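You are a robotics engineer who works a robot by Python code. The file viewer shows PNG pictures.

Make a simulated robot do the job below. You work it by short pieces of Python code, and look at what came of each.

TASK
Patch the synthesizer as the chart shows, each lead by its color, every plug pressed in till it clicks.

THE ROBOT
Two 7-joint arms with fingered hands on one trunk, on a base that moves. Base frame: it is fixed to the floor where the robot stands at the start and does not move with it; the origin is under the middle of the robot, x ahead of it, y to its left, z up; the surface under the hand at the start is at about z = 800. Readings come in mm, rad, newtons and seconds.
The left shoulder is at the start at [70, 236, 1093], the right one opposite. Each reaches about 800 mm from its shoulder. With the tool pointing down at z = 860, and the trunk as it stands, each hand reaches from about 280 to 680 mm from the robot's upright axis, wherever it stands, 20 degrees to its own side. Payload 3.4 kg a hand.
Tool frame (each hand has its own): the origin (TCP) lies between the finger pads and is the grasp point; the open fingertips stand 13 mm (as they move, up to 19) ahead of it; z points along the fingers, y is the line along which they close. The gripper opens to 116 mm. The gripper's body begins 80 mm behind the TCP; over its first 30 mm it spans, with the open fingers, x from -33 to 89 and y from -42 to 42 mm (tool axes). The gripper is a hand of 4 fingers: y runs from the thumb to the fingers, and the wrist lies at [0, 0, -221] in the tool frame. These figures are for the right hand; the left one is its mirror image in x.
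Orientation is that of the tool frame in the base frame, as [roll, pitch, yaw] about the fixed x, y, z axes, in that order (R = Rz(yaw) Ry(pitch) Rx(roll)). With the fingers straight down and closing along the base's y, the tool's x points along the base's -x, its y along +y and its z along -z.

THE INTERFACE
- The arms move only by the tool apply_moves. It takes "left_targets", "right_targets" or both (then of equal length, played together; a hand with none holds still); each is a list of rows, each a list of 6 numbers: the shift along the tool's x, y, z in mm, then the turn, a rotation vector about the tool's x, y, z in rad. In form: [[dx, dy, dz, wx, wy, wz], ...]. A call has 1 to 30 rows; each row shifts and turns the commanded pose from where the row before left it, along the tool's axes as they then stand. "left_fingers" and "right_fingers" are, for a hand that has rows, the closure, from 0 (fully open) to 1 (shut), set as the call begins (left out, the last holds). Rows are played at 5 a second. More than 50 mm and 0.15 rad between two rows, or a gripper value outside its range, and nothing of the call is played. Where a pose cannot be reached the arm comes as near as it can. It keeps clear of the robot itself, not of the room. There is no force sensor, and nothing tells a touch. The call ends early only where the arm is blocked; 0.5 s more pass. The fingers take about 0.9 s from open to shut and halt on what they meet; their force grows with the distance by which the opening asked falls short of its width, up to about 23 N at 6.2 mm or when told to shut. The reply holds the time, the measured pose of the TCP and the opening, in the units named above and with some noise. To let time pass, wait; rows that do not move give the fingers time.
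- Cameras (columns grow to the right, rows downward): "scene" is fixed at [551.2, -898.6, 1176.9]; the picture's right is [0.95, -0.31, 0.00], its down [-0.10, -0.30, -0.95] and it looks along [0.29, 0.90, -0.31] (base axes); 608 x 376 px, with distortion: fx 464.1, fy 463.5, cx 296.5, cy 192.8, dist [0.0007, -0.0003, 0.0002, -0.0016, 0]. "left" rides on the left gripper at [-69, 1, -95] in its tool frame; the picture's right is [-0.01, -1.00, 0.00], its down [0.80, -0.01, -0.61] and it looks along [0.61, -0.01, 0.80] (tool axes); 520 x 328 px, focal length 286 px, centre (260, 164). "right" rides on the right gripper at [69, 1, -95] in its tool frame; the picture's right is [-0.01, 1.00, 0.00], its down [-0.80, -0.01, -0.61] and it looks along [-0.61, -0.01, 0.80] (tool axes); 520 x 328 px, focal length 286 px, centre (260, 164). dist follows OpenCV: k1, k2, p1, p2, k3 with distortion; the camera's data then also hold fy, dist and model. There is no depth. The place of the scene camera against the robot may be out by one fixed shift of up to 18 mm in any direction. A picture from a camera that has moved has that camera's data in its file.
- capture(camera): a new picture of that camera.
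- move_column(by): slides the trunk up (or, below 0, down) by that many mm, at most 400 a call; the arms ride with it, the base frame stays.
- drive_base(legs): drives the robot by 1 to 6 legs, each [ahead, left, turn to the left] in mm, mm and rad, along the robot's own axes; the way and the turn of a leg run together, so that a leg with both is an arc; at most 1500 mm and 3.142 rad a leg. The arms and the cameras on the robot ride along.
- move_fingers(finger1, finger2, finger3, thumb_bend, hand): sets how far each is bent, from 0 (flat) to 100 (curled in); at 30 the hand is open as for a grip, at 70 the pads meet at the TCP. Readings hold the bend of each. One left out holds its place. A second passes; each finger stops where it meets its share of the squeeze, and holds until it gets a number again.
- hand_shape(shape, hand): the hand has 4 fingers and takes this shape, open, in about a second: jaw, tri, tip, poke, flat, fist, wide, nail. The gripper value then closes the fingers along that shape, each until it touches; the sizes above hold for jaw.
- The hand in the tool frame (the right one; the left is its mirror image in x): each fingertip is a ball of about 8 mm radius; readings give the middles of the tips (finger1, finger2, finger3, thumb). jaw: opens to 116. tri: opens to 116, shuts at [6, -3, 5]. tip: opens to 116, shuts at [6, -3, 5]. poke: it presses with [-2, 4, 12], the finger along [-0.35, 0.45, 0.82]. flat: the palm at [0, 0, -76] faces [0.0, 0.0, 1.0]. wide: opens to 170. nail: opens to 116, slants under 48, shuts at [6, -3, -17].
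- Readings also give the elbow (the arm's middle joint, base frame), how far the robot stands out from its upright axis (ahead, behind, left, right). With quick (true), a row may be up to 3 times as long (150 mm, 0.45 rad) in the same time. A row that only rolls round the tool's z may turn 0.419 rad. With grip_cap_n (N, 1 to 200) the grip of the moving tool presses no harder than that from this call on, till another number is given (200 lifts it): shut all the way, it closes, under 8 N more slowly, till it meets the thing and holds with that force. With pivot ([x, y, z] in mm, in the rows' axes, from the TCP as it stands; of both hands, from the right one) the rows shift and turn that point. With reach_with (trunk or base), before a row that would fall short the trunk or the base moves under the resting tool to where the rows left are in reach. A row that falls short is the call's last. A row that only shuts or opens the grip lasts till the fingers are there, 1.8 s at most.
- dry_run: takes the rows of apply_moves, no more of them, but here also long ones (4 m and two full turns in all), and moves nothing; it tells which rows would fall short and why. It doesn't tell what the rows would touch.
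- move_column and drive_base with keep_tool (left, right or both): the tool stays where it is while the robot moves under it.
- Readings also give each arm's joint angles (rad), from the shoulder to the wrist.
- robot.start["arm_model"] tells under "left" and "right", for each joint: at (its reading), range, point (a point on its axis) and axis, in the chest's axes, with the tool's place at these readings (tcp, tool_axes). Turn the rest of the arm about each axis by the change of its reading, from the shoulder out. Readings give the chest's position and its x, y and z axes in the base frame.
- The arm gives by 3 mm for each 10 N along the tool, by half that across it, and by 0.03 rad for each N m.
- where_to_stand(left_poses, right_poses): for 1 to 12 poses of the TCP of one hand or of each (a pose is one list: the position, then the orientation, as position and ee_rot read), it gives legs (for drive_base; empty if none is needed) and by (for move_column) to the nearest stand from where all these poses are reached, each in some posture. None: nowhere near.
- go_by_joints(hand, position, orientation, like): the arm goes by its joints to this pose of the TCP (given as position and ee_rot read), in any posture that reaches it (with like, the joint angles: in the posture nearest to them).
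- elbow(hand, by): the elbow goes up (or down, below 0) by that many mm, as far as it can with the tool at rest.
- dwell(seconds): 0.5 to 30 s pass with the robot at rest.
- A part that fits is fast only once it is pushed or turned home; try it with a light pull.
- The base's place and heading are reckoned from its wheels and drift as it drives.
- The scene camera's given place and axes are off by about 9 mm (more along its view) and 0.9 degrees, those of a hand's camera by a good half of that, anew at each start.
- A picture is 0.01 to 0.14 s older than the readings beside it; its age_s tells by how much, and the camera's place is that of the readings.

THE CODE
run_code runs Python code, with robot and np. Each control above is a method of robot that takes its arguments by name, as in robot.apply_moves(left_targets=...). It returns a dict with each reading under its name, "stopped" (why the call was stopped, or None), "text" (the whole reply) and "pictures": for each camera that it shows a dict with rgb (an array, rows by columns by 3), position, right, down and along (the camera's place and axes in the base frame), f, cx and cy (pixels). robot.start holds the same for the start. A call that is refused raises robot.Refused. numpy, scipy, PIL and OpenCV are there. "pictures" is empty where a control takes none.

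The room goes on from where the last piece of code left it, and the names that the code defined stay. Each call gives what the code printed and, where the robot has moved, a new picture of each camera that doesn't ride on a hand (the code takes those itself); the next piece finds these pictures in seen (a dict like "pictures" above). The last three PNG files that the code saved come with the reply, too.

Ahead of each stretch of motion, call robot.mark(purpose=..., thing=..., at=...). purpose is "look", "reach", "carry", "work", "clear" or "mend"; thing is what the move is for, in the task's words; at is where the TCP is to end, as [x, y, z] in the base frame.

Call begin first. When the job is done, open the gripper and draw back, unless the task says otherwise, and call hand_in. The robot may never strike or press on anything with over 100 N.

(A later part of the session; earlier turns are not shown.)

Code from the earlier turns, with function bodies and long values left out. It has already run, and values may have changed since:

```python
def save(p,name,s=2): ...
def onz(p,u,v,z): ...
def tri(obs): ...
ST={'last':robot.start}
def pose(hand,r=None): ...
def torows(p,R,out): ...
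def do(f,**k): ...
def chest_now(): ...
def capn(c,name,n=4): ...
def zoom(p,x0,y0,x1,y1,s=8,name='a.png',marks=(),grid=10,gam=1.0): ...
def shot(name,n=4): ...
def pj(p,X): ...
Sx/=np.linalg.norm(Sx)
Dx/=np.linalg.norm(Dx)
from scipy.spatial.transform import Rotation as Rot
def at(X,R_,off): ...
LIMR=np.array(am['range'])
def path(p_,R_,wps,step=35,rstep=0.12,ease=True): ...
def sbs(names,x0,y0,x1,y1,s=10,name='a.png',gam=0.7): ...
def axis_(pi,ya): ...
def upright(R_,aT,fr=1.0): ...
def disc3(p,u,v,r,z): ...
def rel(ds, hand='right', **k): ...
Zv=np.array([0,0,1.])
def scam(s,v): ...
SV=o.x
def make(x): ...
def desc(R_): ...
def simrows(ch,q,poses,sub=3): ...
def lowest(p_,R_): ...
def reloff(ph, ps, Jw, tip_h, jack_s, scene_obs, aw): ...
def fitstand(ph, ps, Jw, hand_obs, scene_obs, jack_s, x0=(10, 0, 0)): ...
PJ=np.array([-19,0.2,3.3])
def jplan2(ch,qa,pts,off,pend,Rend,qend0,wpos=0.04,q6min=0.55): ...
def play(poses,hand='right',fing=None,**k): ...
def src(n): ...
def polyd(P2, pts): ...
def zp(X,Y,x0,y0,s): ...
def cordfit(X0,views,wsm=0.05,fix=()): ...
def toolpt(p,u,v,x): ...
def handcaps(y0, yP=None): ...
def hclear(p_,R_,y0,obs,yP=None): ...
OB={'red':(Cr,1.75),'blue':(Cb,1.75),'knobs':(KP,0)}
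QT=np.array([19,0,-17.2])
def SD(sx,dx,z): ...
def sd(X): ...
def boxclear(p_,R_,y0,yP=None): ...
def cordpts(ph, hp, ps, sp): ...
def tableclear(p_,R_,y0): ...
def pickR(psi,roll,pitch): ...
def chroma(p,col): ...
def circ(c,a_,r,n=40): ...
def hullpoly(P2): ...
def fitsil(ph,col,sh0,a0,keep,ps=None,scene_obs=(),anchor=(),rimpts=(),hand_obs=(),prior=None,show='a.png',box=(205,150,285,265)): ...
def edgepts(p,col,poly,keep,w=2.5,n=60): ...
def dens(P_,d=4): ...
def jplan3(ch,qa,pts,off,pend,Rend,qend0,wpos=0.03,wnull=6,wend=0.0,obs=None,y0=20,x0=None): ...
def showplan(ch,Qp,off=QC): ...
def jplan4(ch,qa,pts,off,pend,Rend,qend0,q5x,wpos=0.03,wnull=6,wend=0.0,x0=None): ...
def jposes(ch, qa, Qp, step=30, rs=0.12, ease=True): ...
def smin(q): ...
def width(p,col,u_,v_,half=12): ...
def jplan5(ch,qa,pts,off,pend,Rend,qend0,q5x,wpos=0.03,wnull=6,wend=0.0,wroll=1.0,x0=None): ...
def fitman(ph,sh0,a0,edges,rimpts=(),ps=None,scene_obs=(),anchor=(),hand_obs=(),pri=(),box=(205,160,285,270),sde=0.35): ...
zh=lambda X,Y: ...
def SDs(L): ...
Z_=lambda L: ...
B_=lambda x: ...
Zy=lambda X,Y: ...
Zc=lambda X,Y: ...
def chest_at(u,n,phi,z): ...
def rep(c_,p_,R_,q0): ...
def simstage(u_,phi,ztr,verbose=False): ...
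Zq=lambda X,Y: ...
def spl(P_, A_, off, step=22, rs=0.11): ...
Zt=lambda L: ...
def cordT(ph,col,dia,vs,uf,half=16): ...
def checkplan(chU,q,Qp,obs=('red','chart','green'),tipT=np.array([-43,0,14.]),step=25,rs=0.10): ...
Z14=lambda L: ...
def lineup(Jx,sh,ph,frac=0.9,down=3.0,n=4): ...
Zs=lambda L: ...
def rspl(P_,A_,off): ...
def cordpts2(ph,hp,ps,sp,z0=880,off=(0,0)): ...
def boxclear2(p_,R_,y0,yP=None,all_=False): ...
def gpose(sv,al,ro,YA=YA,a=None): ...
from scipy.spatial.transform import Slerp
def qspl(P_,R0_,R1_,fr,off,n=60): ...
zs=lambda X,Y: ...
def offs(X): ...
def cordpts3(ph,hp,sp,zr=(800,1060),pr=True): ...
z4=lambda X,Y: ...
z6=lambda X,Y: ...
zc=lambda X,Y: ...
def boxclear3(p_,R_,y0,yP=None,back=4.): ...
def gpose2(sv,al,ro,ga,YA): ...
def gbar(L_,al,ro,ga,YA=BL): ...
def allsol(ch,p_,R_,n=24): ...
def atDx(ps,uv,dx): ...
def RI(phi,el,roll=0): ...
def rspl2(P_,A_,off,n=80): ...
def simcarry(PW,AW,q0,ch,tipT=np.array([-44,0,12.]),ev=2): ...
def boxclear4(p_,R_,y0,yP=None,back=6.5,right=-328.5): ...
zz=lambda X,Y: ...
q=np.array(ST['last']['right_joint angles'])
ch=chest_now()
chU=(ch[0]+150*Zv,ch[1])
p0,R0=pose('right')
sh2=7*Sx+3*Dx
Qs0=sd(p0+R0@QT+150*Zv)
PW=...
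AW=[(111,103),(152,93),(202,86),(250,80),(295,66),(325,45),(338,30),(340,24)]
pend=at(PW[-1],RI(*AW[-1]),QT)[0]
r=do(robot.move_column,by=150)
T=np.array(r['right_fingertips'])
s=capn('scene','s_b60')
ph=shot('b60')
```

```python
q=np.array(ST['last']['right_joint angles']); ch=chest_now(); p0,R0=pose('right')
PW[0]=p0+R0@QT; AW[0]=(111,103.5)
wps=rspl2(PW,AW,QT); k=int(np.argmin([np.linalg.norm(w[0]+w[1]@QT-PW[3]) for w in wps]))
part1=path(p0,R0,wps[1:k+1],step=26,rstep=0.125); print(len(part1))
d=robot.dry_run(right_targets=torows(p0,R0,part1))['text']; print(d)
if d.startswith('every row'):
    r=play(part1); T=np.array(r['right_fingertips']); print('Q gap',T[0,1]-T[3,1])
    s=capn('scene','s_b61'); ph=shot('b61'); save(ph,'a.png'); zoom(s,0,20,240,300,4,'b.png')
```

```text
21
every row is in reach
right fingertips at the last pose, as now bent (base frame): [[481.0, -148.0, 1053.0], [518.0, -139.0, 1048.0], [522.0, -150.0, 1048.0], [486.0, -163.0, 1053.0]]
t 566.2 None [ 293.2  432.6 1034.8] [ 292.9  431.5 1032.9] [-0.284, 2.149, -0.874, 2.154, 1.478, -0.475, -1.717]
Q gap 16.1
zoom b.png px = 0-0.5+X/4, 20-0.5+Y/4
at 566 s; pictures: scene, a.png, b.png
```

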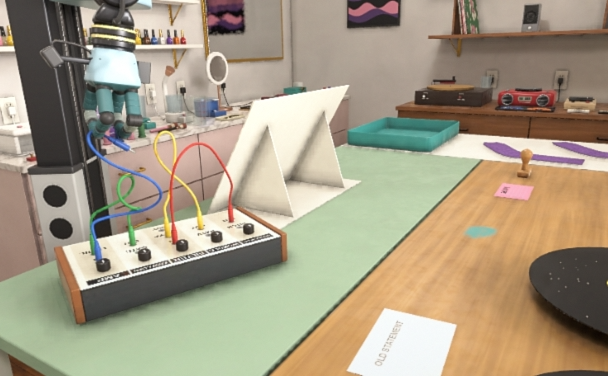

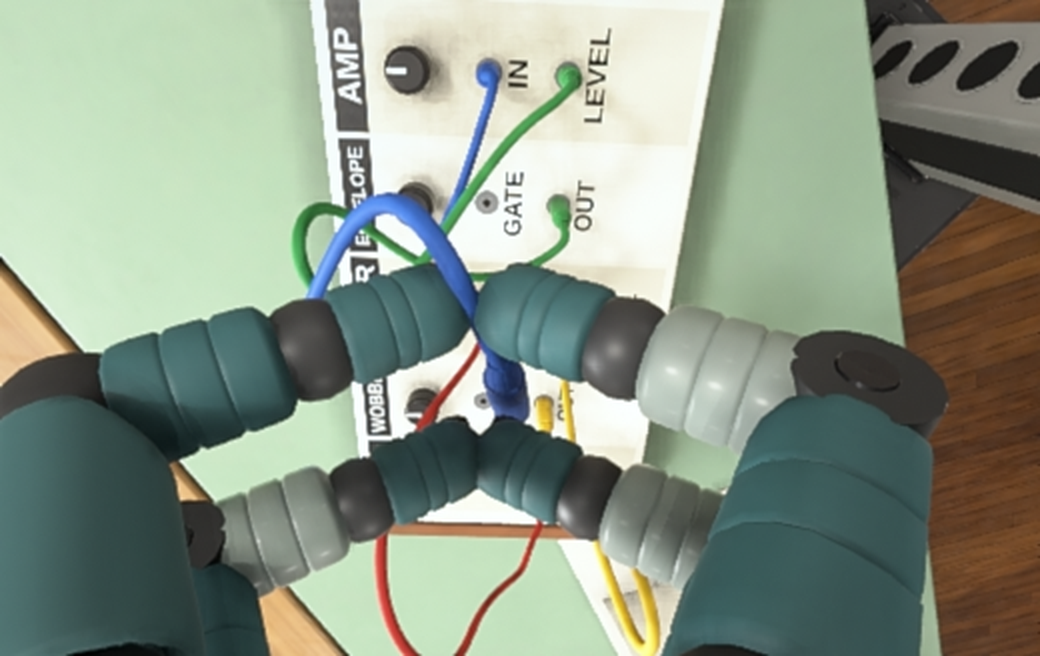

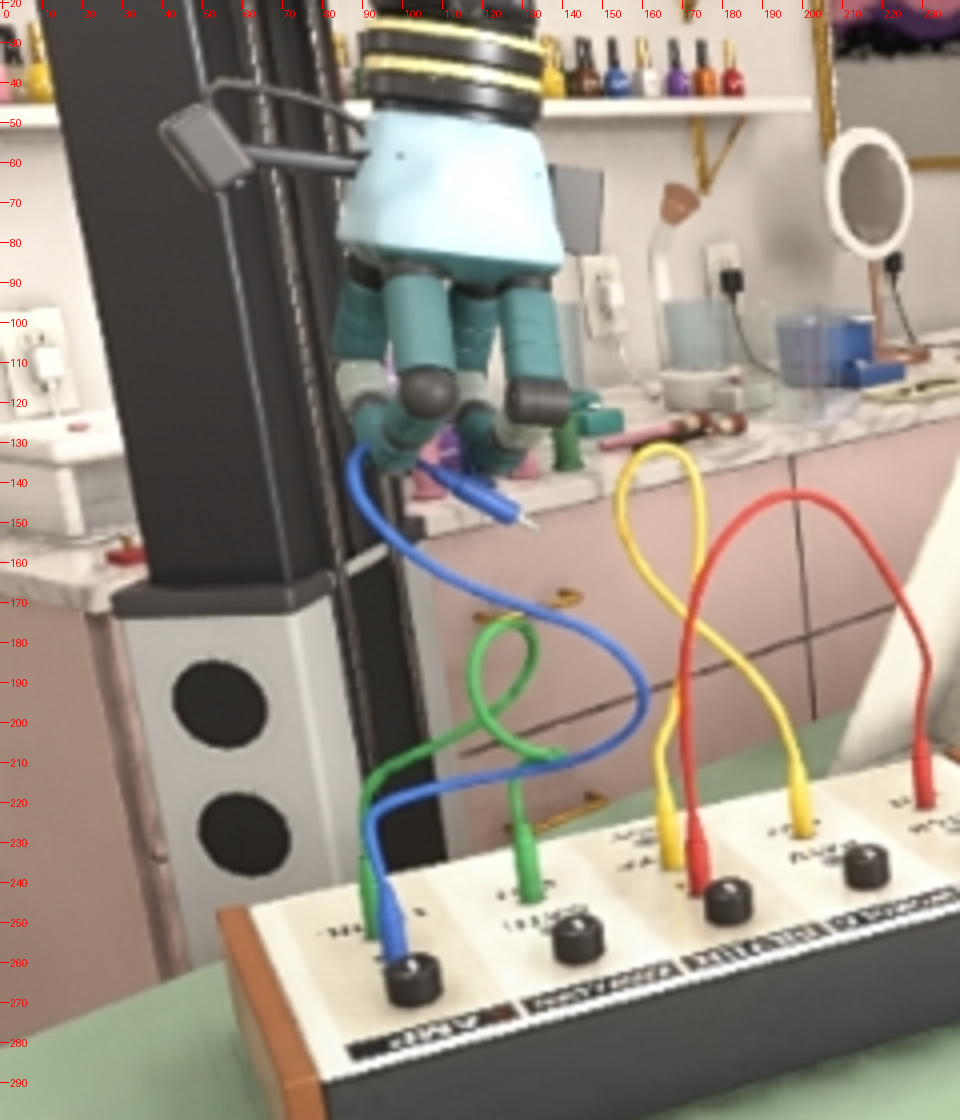

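```python
ps=scam(s,SV)
Je=onz(ph,280,105,853); Jg=disc3(ph,243,101.5,6,853)[0]; print('gate',sd(Jg),pj(ps,Jg),'amp in',sd(onz(ph,243,37,853)),'wobble out',sd(onz(ph,272,203,853)),pj(ps,onz(ph,272,203,853)))
for hu in [(322,326),(326,310),(305,290)]:
    print([sd(onz(ph,*hu,z)) for z in (990,1010,1030)])
X,e=tri([(ph,321,326),(ps,165.5-1,131+1)]); print('yellow top',sd(X),e)
p0,R0=pose('right'); q=np.array(ST['last']['right_joint angles']); ch=chest_now()
part2=path(p0,R0,wps[k+1:],step=24,rstep=0.115); Qs,e=simrows(ch,q,part2); print(len(part2),e,Qs[-1].round(2),np.minimum(Qs-LIMR[:,0],LIMR[:,1]-Qs).min(0).round(2))
print(robot.dry_run(right_targets=torows(p0,R0,part2))['text'])
```

```text
gate [-215.1  -72.8  853. ] [142.71 251.61] amp in [-274.9  -70.6  853. ] wobble out [ -90.  -113.3  853. ] [206.61 226.68]
[array([ -62.1, -152.3,  990. ]), array([ -93.1, -143. , 1010. ]), array([-124. , -133.7, 1030. ])]
[array([ -83.4, -152. ,  990. ]), array([-111.6, -142.8, 1010. ]), array([-139.7, -133.5, 1030. ])]
[array([-106.6, -131.3,  990. ]), array([-131.7, -124.8, 1010. ]), array([-156.8, -118.3, 1030. ])]
yellow top [-139.7 -129.3 1034.2] [array([-0.5, -9.7]), array([ 1.4, -2.7])]
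19 0.00012535881632445953 [-0.37  0.85 -1.01  1.77 -0.82 -1.66 -2.29] [0.5  0.42 1.56 0.06 1.44 0.29 0.71]
every row is in reach
right fingertips at the last pose, as now bent (base frame): [[544.0, -65.0, 946.0], [542.0, -48.0, 912.0], [553.0, -45.0, 911.0], [559.0, -60.0, 946.0]]
at 566 s; pictures: scene
```

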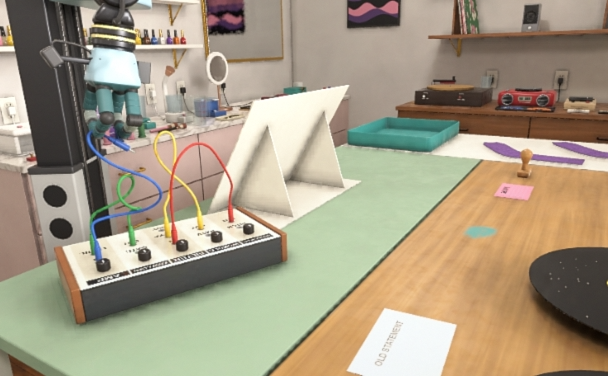

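```python
n_=len(part2); part2=[(p_+Sx*4*(i+1)/n_,R_) for i,(p_,R_) in enumerate(part2)]
r=play(part2); T=np.array(r['right_fingertips']); print('Q gap',T[0,1]-T[3,1])
s=capn('scene','s_b62'); ph=shot('b62'); save(ph,'a.png'); zoom(s,60,80,240,280,5,'b.png')
```

```text
t 570.7 None [393.5 403.6 923.4] [392.2 404.7 922.6] [-0.36, 0.843, -1.012, 1.77, -0.824, -1.665, -2.3]
Q gap 16.1
zoom b.png px = 60-0.5+X/5, 80-0.5+Y/5
at 571 s; pictures: scene, a.png, b.png
```

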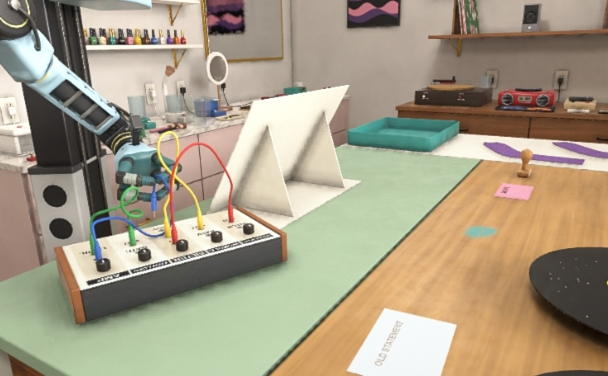

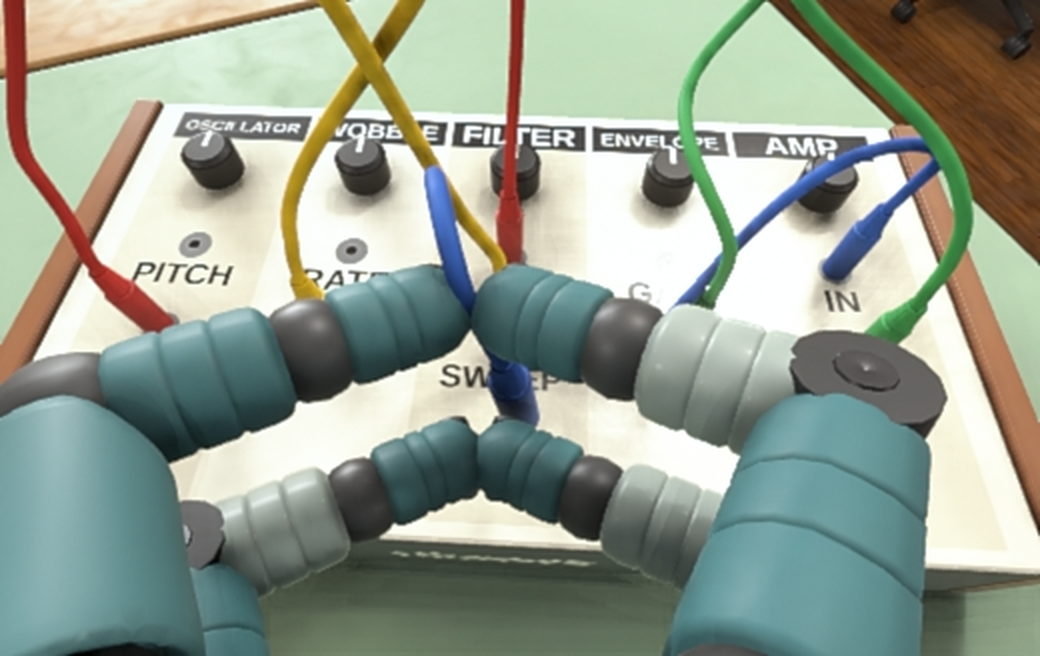

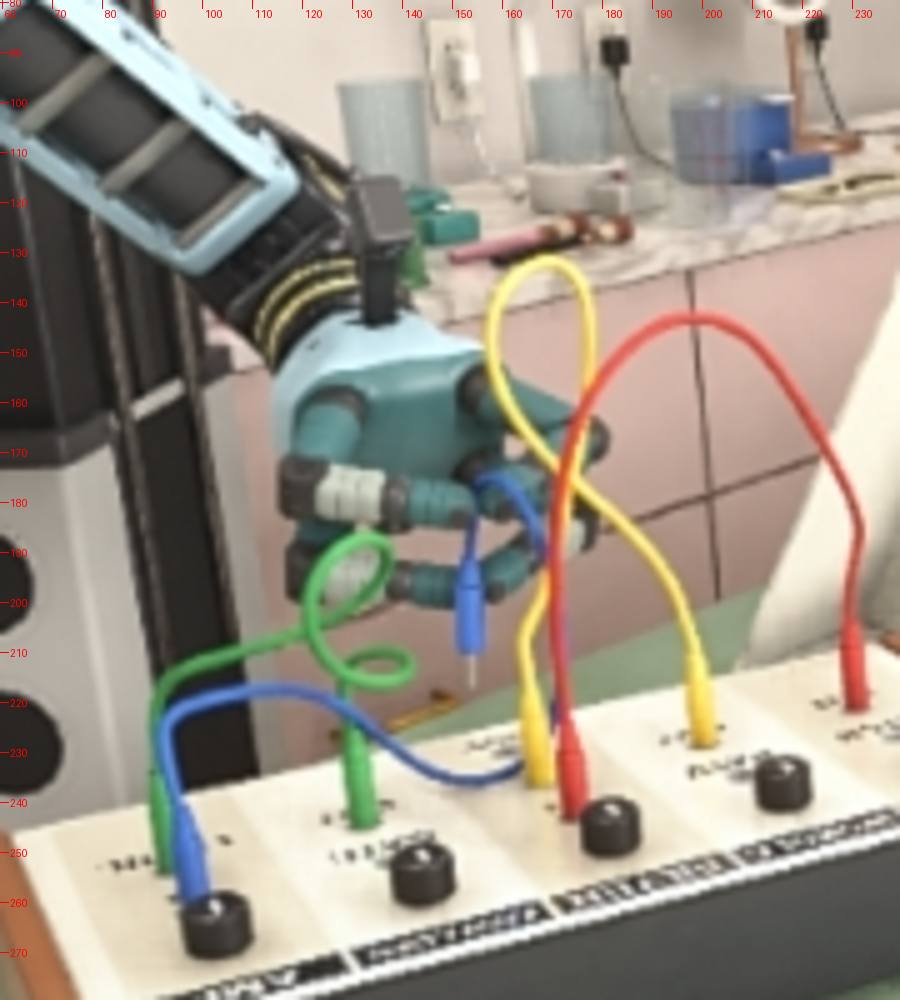

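```python
r=do(robot.move_fingers,finger2=58,finger3=58,hand='right')
ph=shot('b63'); s=capn('scene','s_b63')
```

```text
at 575 s; pictures: scene
```

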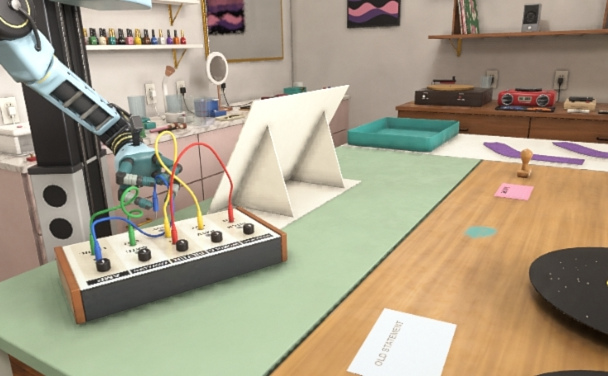

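```python
ph=shot('b64'); s=capn('scene','s_b64'); save(ph,'a.png'); zoom(ph,225,165,290,240,12,'b.png',gam=0.8); zoom(s,135,170,185,245,12,'c.png',gam=1.2)
```

```text
zoom b.png px = 225-0.5+X/12, 165-0.5+Y/12
zoom c.png px = 135-0.5+X/12, 170-0.5+Y/12
at 575 s; pictures: a.png, b.png, c.png
```

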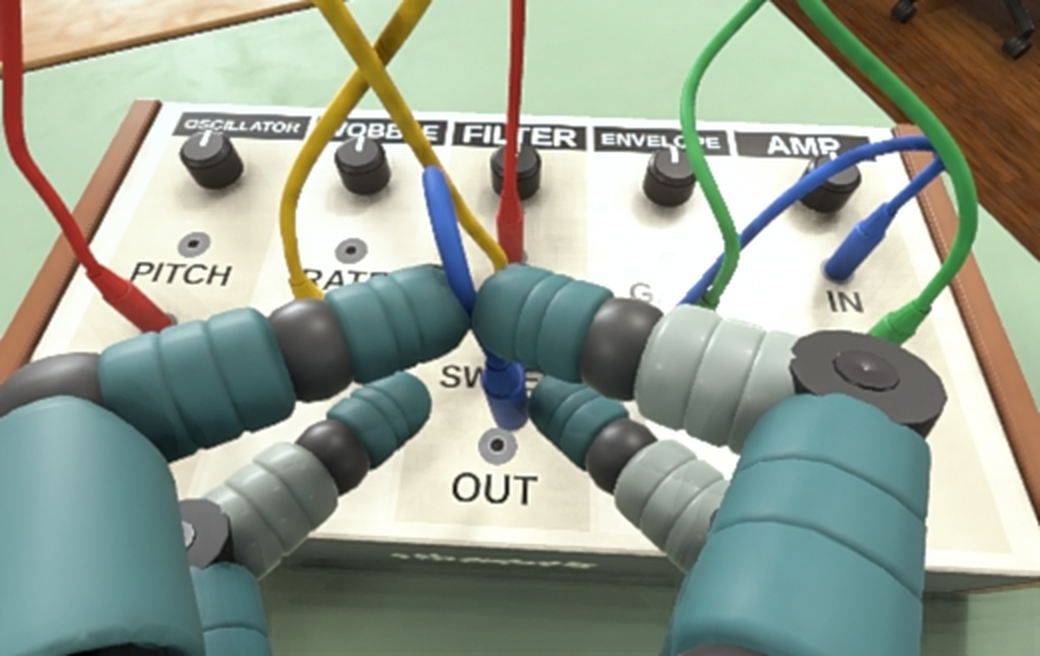

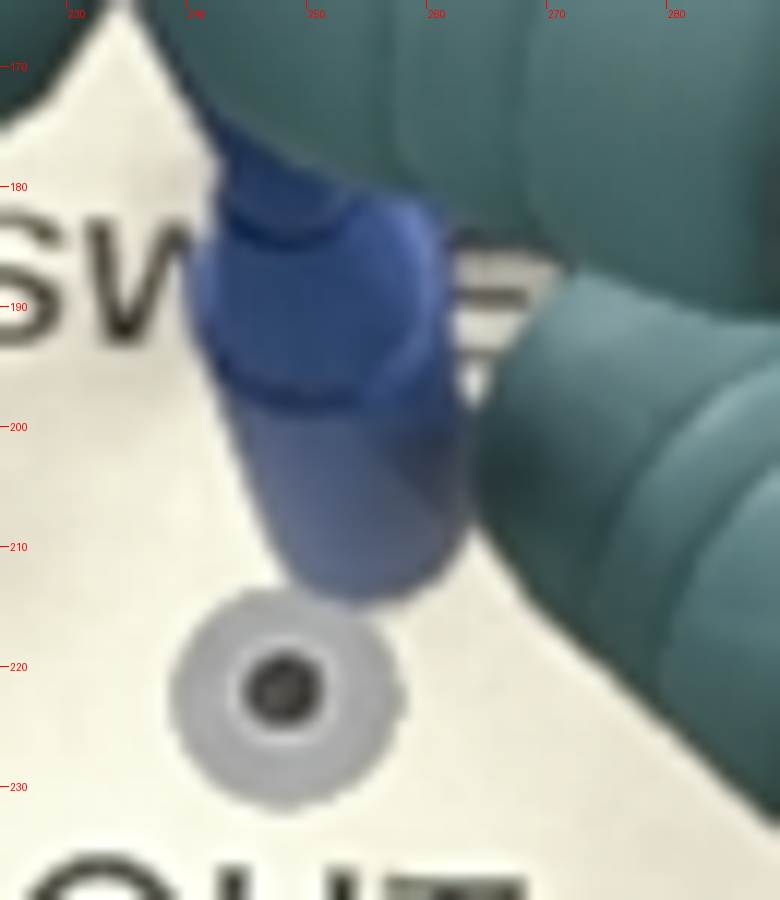

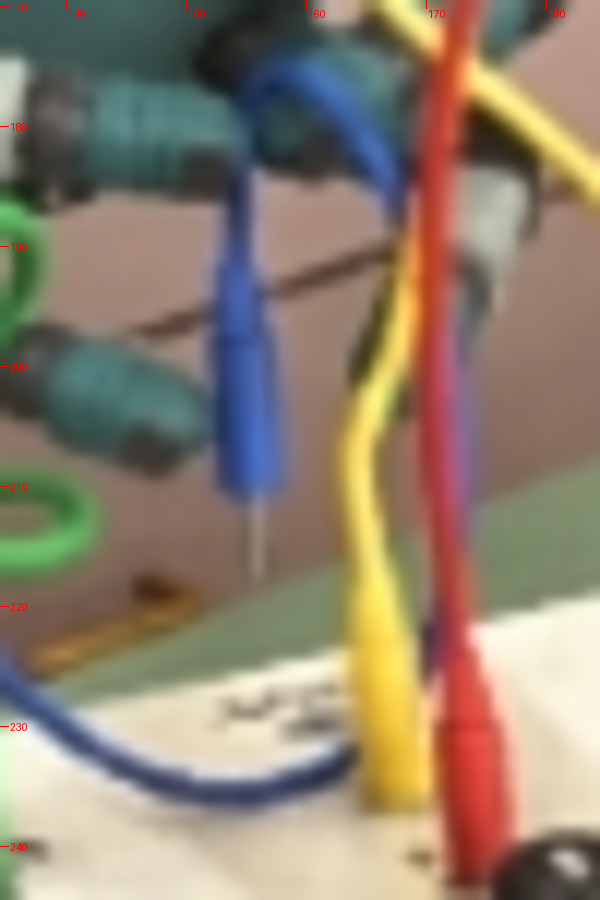

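```python
ps=scam(s,SV); zz=lambda X,Y:zp(X,Y,225,165,12); zs=lambda X,Y:zp(X,Y,135,170,12)
for z_ in (851,853,855):
    J1=disc3(ph,248.5,222.5,9,z_); J2=disc3(ph,175.5,125,7,z_); print(z_,sd(J1[0]),round(J1[1],2),J1[2:],sd(J2[0]),round(J2[1],2),np.linalg.norm(J1[0]-J2[0]).round(1),np.hypot(60,73.2))
JF=disc3(ph,248.5,222.5,9,853)[0]
edges=[zz(*x) for x in [(186,300),(200,355),(222,420),(248,490),(272,555),(300,590),(350,607),(410,597),(452,565),(466,410),(456,340),(450,270)]]
rim=[zz(*x) for x in [(210,355),(250,398),(310,417),(370,402),(420,355)]]
sh,aT=fitman(ph,[-10,4,-3],axis_(0.45,0.08),edges,rim,ps,[(0,np.array(zs(243,340)),0.4),(24,np.array(zs(252,497)),0.3),(38,np.array(zs(258,577)),0.5)],[(JF,np.array([160.9,230.0]),0.3)])
print('tip',sd(B_(sh+38*aT)),'JF',sd(JF))
sh_b,aT_b=fitman(ph,sh,aT,edges,rim); print('tip',sd(B_(sh_b+38*aT_b)))
```

```text
851 [-160.4 -146.3  851. ] 12.35 (40, np.float64(0.10147263584759834)) [-97.5 -74.4 851. ] 12.26 95.5 94.64797937621279
853 [-160.6 -146.9  853. ] 12.22 (40, np.float64(0.10033040282337082)) [-98.4 -75.8 853. ] 12.13 94.5 94.64797937621279
855 [-160.7 -147.5  855. ] 12.08 (40, np.float64(0.09918816590918733)) [-99.2 -77.2 855. ] 11.99 93.4 94.64797937621279
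res [-0.5 -0.4 -0.2  0.4  0.5 -0.5 -0.1  0.2  0.2  0.   0.1 -0.9  0.6 -0.1 -0.6 -0.2  0.6 -0.4 -0.5 -0.  -0.6  0.   1.4  0.3  0. ]
sh [-9.1  5.2 -1.9] pitch 25.3+-0.4 yaw 3.4 off [-1.4  0.4] tip [-43.4   7.4  14.3] z at P 2.8 at Q -15.2 world axis (Sx,Dx) [-3.3  1.8]
tip [-166.3 -148.8  876.2] JF [-160.6 -146.9  853. ]
res [-0.3 -0.2 -0.1  0.5  0.5 -0.5 -0.2  0.1  0.3  0.2  0.3 -0.7  0.7 -0.1 -0.6 -0.2  0.7  0.   0. ]
sh [-8.5  5.2 -2.5] pitch 25.5+-0.5 yaw 3.3 off [0. 0.] tip [-42.7   7.4  13.8] z at P 2.5 at Q -15.6 world axis (Sx,Dx) [-3.2  1.9]
tip [-166.3 -149.   877. ]
at 575 s; pictures: none, as the robot has not moved
```

```python
p0,R0=pose('right'); q=np.array(ST['last']['right_joint angles']); ch=chest_now()
R1=upright(ph['R'],aT,0.6)@ph['R'].T@R0
tipT=sh+38*aT
tg=at(JF+5.5*Zv+(p0-ph['t']),R1,tipT)
mid=at(B_(tipT)*0.35+(JF+5.5*Zv)*0.65+4*Zv+(p0-ph['t']),Slerp([0,1],Rot.from_matrix([R0,R1]))(0.7).as_matrix(),tipT)
poses=path(p0,R0,[mid,tg],step=7,rstep=0.05); print(len(poses),desc(R1),boxclear2(*tg,10,26,True))
r=play(poses)
ph=shot('b65'); s=capn('scene','s_b65'); ph=shot('b65'); save(ph,'a.png'); zoom(ph,225,165,290,240,12,'b.png',gam=0.8); zoom(s,135,170,185,245,12,'c.png',gam=1.2); print(r['right_fingertips'])
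```

```text
4 [-18.99  24.65   2.22] [(31.3, 'P+d'), (33.1, 'P-d'), (34.0, 'P+n')]
t 576.5 None [394.9 408.4 904.3] [394.7 409.9 903.9] [-0.339, 0.812, -1.012, 1.693, -0.824, -1.604, -2.25]
zoom b.png px = 225-0.5+X/12, 165-0.5+Y/12
zoom c.png px = 135-0.5+X/12, 170-0.5+Y/12
[[18.0, 9.3, -16.6], [-19.3, 23.8, 2.2], [-18.9, -25.5, 4.6], [18.8, -6.8, -16.0]]
at 577 s; pictures: scene, a.png, b.png, c.png
```

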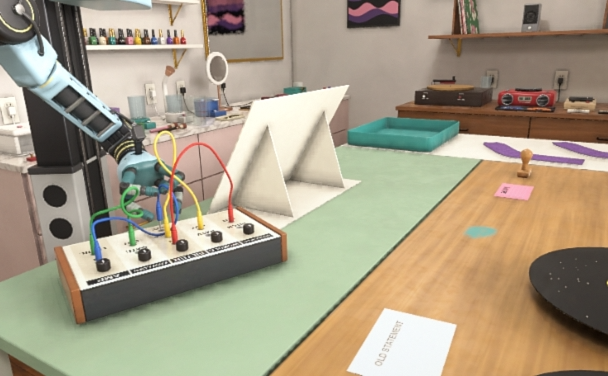

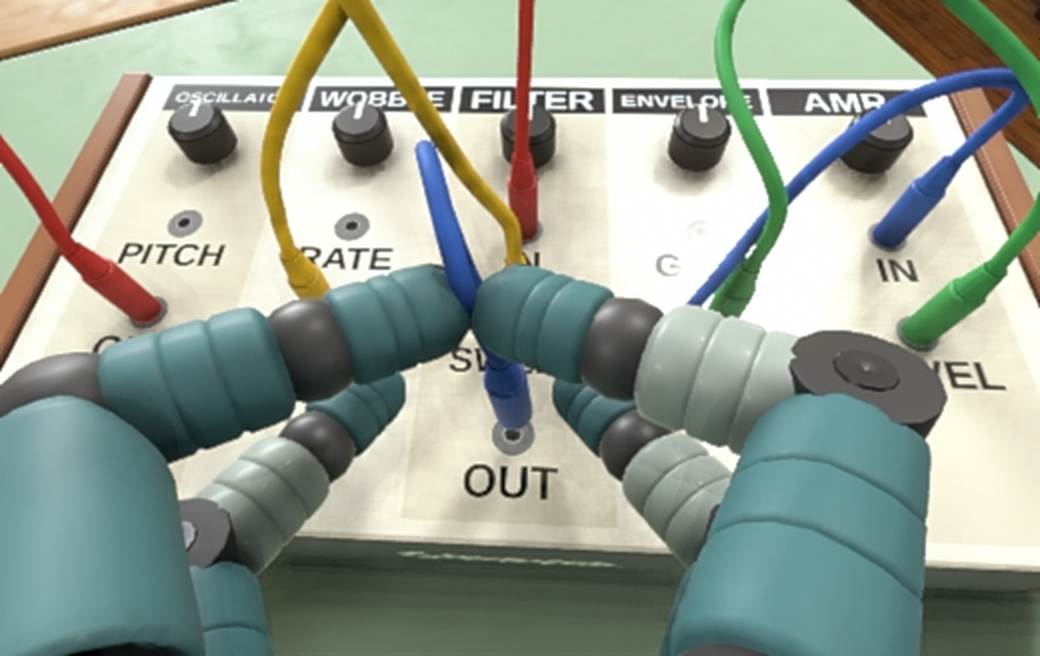

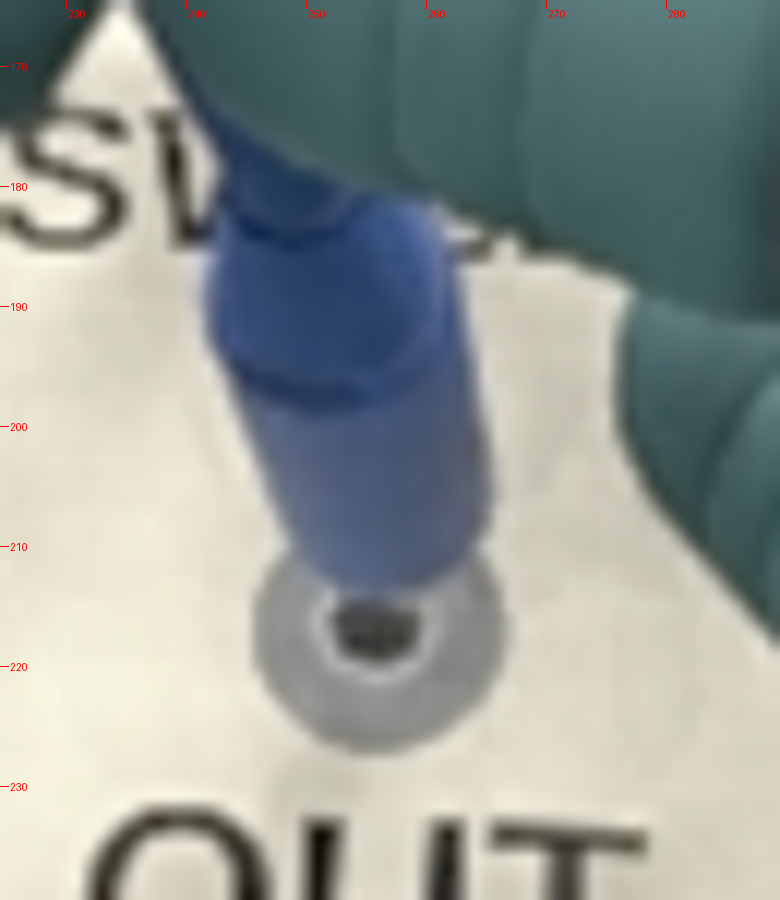

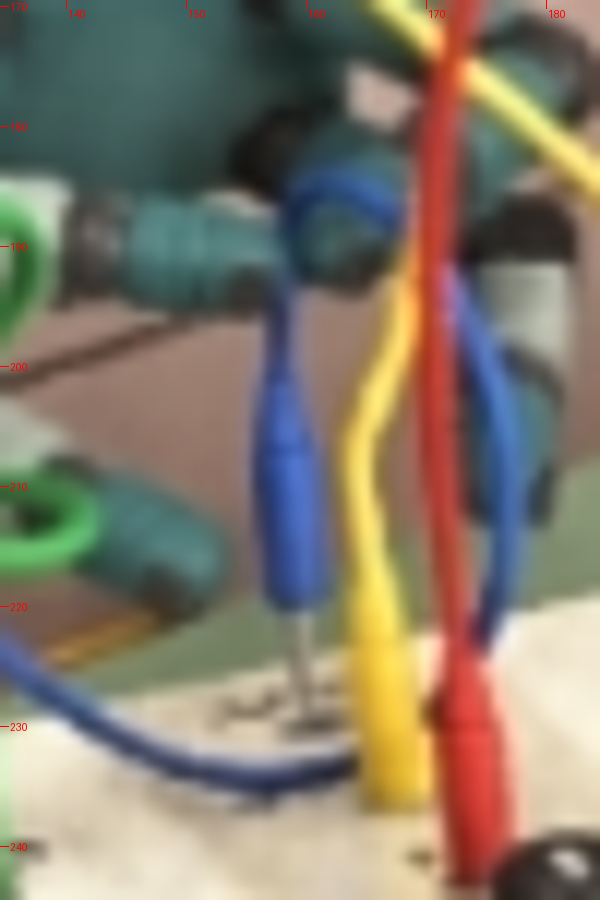

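```python
ps=scam(s,SV)
JF=onz(ph,*zz(379,628),853)
edges=[zz(*x) for x in [(203,300),(217,355),(240,420),(267,490),(293,545),(322,580),(375,597),(430,586),(473,550),(494,490),(487,420),(473,345),(462,275)]]
rim=[zz(*x) for x in [(226,355),(265,396),(325,414),(385,399),(435,352)]]
sh,aT=fitman(ph,sh,aT,edges,rim,ps,[(0,np.array(zs(286,455)),0.4),(24,np.array(zs(299,610)),0.3),(38,np.array(zs(307,700)),0.7)],[(JF,np.array([160.9,229.9]),0.3)])
tp=B_(sh+38*aT); d=JF-tp; print(sd(JF),d@Sx,d@Dx,d[2])
if np.hypot(d@Sx,d@Dx)<2.2:
    robot.mark(purpose='work',thing='blue plug into FILTER OUT',at=[float(x) for x in ph['t']+d-5*Zv])
    dh=d*np.array([1,1,0]); dz=d[2]-5
    r=rel([dh*0.8+Zv*dz*0.08,dh*0.2+Zv*dz*0.22,Zv*dz*0.35,Zv*dz*0.35])
    s=capn('scene','s_b66'); ph=shot('b66'); save(ph,'a.png'); zoom(ph,225,165,290,240,12,'b.png',gam=0.8); zoom(s,135,170,185,245,12,'c.png',gam=1.2)
```

```text
res [-0.1 -0.2 -0.4 -0.1  0.7 -0.3 -0.2 -0.   0.2  0.3 -0.4 -0.2 -0.4  0.6 -0.  -0.4 -0.1  0.5 -0.3  0.1 -0.2 -0.  -0.1 -0.1  0.4  0. ]
sh [-9.8  5.6 -1.1] pitch 26.2+-0.4 yaw 4.1 off [-1.4  0.3] tip [-43.8   8.4  15.6] z at P 3.4 at Q -15.2 world axis (Sx,Dx) [-2.1  1.6]
[-160.4 -146.8  853. ] 1.5658071162149207 -0.9065863893813765 -4.813571237747851
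t 578.2 None un [396.8 408.7 895.5] tips [[18.0, 9.3, -16.6], [-19.0, 27.7, 4.3], [-19.7, -26.3, 3.9], [18.8, -6.8, -16.0]]
zoom b.png px = 225-0.5+X/12, 165-0.5+Y/12
zoom c.png px = 135-0.5+X/12, 170-0.5+Y/12
at 578 s; pictures: scene, a.png, b.png, c.png
```

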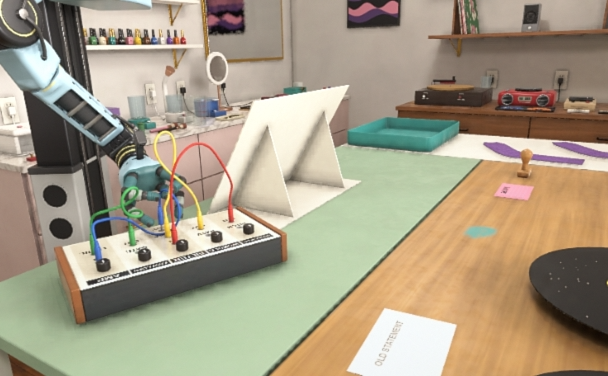

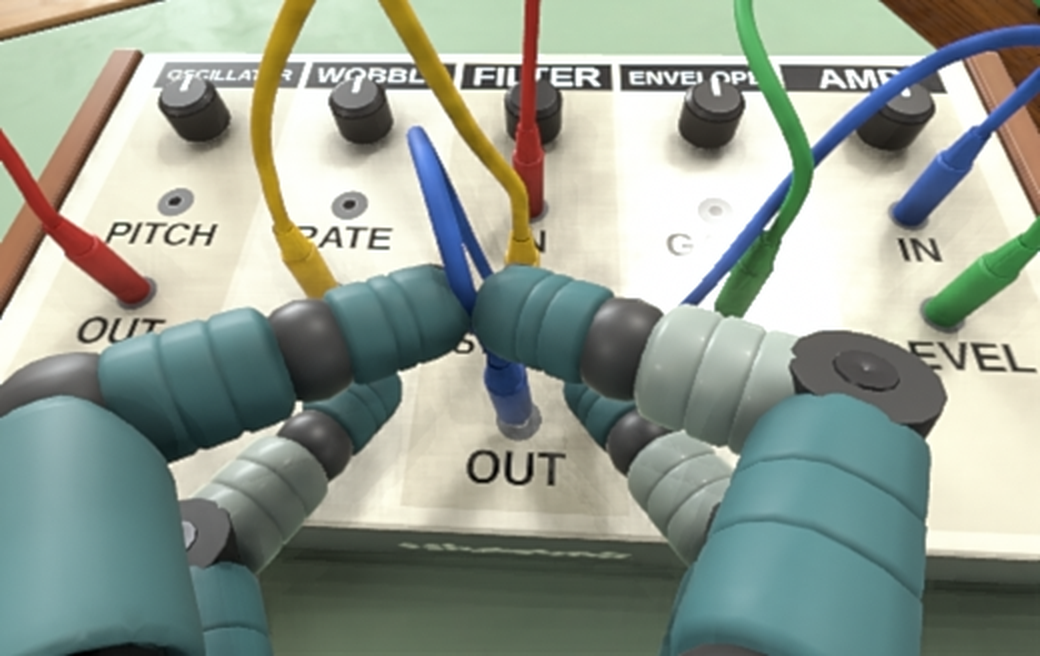

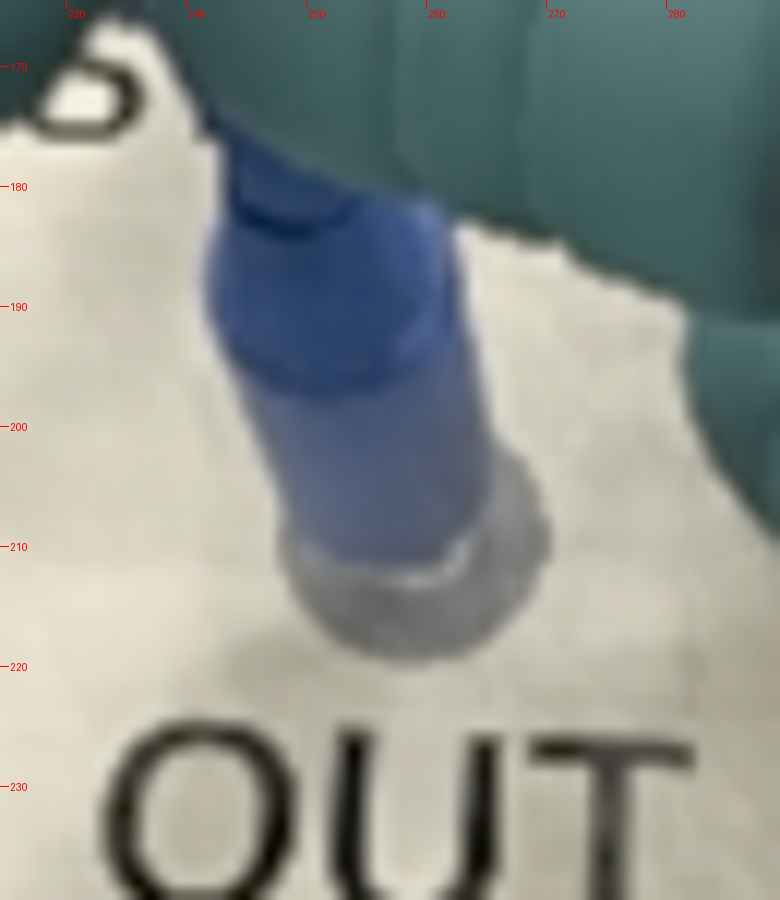

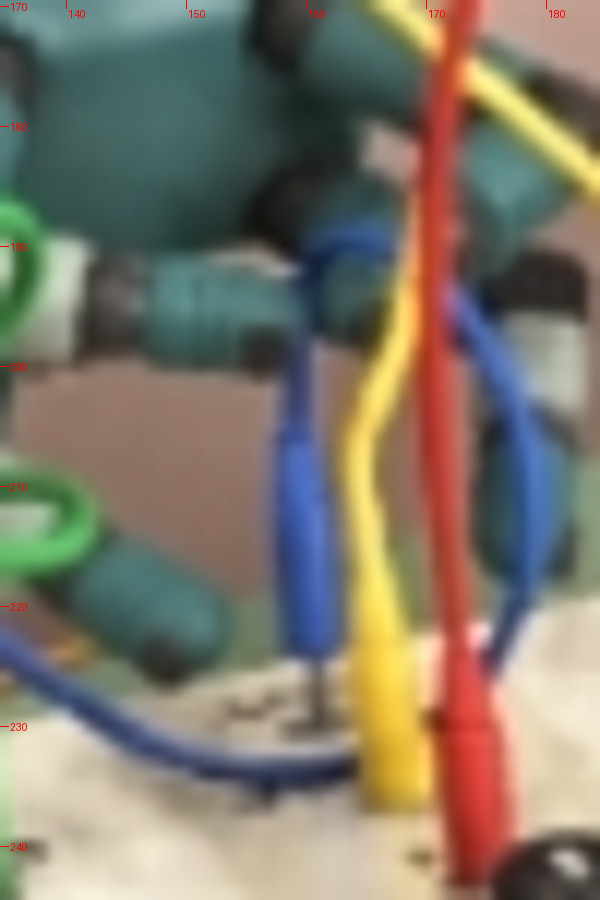

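```python
ps=scam(s,SV)
JF=onz(ph,*zz(414,538),853)
edges=[zz(*x) for x in [(204,295),(218,350),(243,415),(270,480),(298,530),(335,565),(390,574),(440,558),(478,520),(495,470),(487,405),(474,340),(463,270)]]
rim=[zz(*x) for x in [(228,348),(265,385),(325,402),(385,388),(435,345)]]
sh,aT=fitman(ph,sh,aT,edges,rim,ps,[(0,np.array(zs(303,505)),0.6),(24,np.array(zs(314,660)),0.3)],[(JF,np.array([160.9,229.9]),0.3)])
print('tip',sd(B_(sh+38*aT)),'JF',sd(JF))
L=lineup(JF,sh,ph,0.9,3.0,5); print(desc(L[-1][1]),boxclear2(*L[-1],10,26,True))
r=play(L,grip_cap_n=20)
s=capn('scene','s_b67'); ph=shot('b67'); save(ph,'a.png'); zoom(ph,210,165,275,240,12,'b.png',gam=0.8); zoom(s,135,170,185,245,12,'c.png',gam=1.2)
```

```text
res [ 0.1 -0.5 -0.6 -0.3  0.6 -0.3 -0.1  0.   0.2 -0.  -0.3 -0.  -0.4  0.6  0.1 -0.2 -0.   0.2 -0.4 -0.   0.2 -0.1  0.   0.2]
sh [-9.4  5.6 -0.9] pitch 27.6+-0.4 yaw 4.1 off [-1.4  0.2] tip [-43.    8.4  16.6] z at P 4.1 at Q -15.7 world axis (Sx,Dx) [-2.1  2.8]
tip [-160.5 -145.6  849.3] JF [-160.9 -146.   853. ]
gap 10.3 axis [-0.06  0.02 -1.  ]
L at P 10.0 off [ 0.4  7.1 -0.5]
angle 9.4
[-23.39  25.08  -7.33] [(18.2, 'P-d'), (20.3, 'P-m'), (21.2, 'P-n')]
t 579.5 None [393.7 406.5 892.6] [393.4 407.3 892.6] [-0.302, 0.761, -1.016, 1.632, -0.771, -1.621, -2.384]
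zoom b.png px = 210-0.5+X/12, 165-0.5+Y/12
zoom c.png px = 135-0.5+X/12, 170-0.5+Y/12
at 580 s; pictures: scene, a.png, b.png, c.png
```

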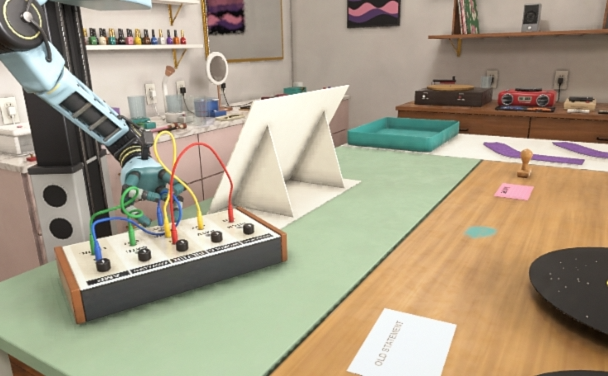

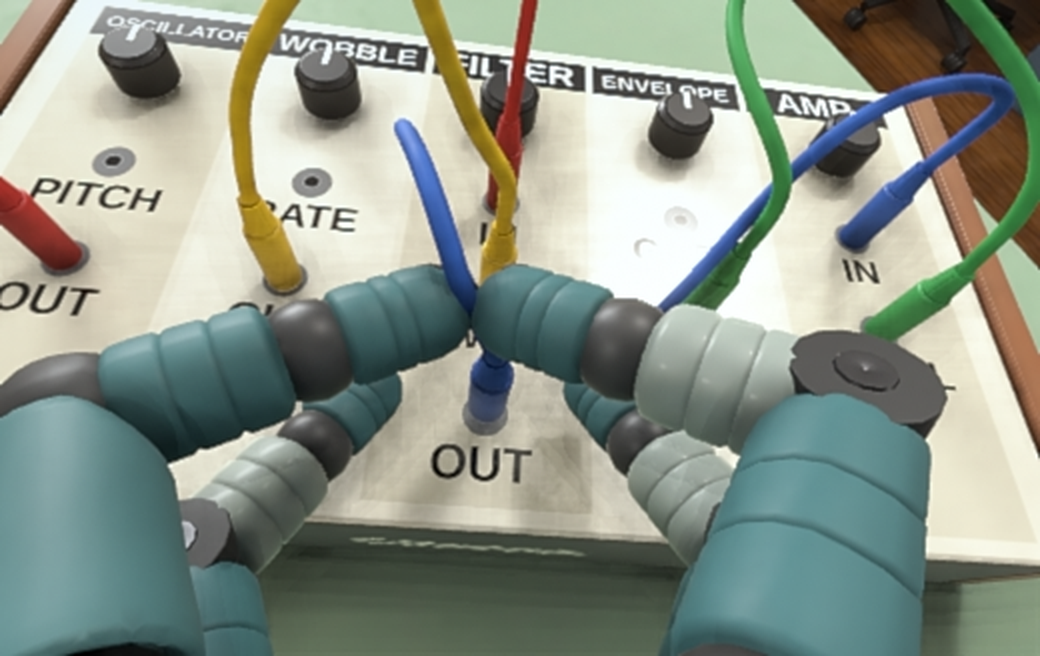

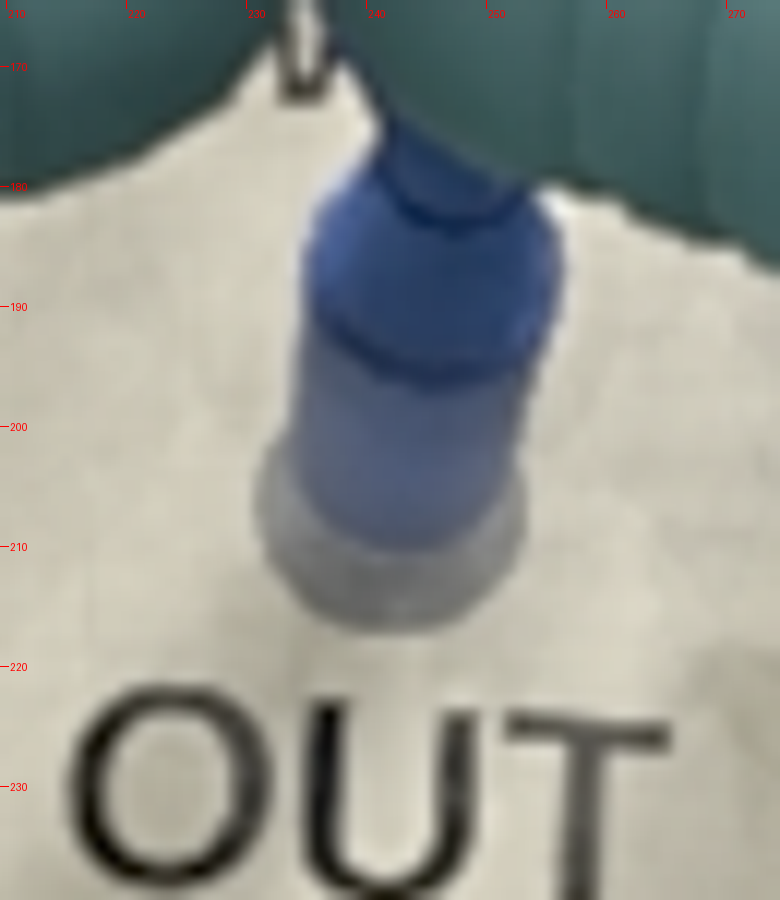

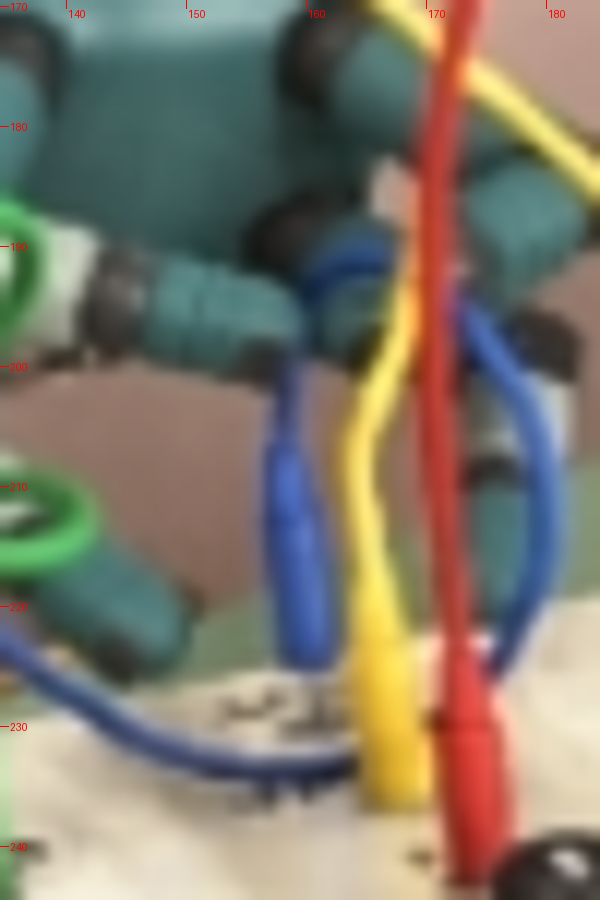

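```python
ps=scam(s,SV); zz=lambda X,Y:zp(X,Y,210,165,12)
JF=onz(ph,*zz(392,507),853)
edges=[zz(*x) for x in [(303,260),(298,330),(292,400),(295,470),(320,520),(360,546),(410,553),(460,537),(500,495),(520,420),(542,360),(562,295)]]
rim=[zz(*x) for x in [(315,305),(350,352),(420,386),(480,378),(535,340)]]
sh,aT=fitman(ph,[-9,3,0],axis_(0.47,-0.1),edges,rim,ps,[(0,np.array(zs(291,518)),0.6),(24,np.array(zs(310,670)),0.3)],[(JF,np.array([160.9,229.9]),0.3)])
print('bottom',sd(B_(sh+24*aT)),'JF',sd(JF),'at P',(sh+aT*((PJ-sh)@aT)).round(1))
r=do(robot.move_fingers,finger2=76,finger3=76,hand='right'); print(r['right_fingertips'],r['right_bend'])
s=capn('scene','s_b68'); ph=shot('b68'); zoom(ph,210,165,275,240,12,'b.png',gam=0.8); zoom(s,135,170,185,245,12,'c.png',gam=1.2)
```

```text
res [-0.3 -0.2 -0.2  0.6 -0.2 -0.1  0.  -0.  -0.2  0.7 -0.3 -0.4  0.2  0.2 -0.2  0.   0.2 -0.2 -0.2  0.1  0.  -0.   0.1]
sh [-8.5  2.9 -0.9] pitch 28.5+-0.4 yaw -6.1 off [-1.1  0.2] tip [-41.7  -1.2  17.1] z at P 4.7 at Q -15.9 world axis (Sx,Dx) [0.1 3.1]
bottom [-161.3 -146.8  861.8] JF [-161.4 -146.7  853. ] at P [-18.5   1.7   4.5]
[[18.9, 7.6, -16.0], [-19.3, 12.0, 2.5], [-19.1, -9.3, 2.6], [18.8, -6.8, -16.0]] [75.0, 68.0, 70.0, 54.0]
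zoom b.png px = 210-0.5+X/12, 165-0.5+Y/12
zoom c.png px = 135-0.5+X/12, 170-0.5+Y/12
at 581 s; pictures: scene, b.png, c.png
```

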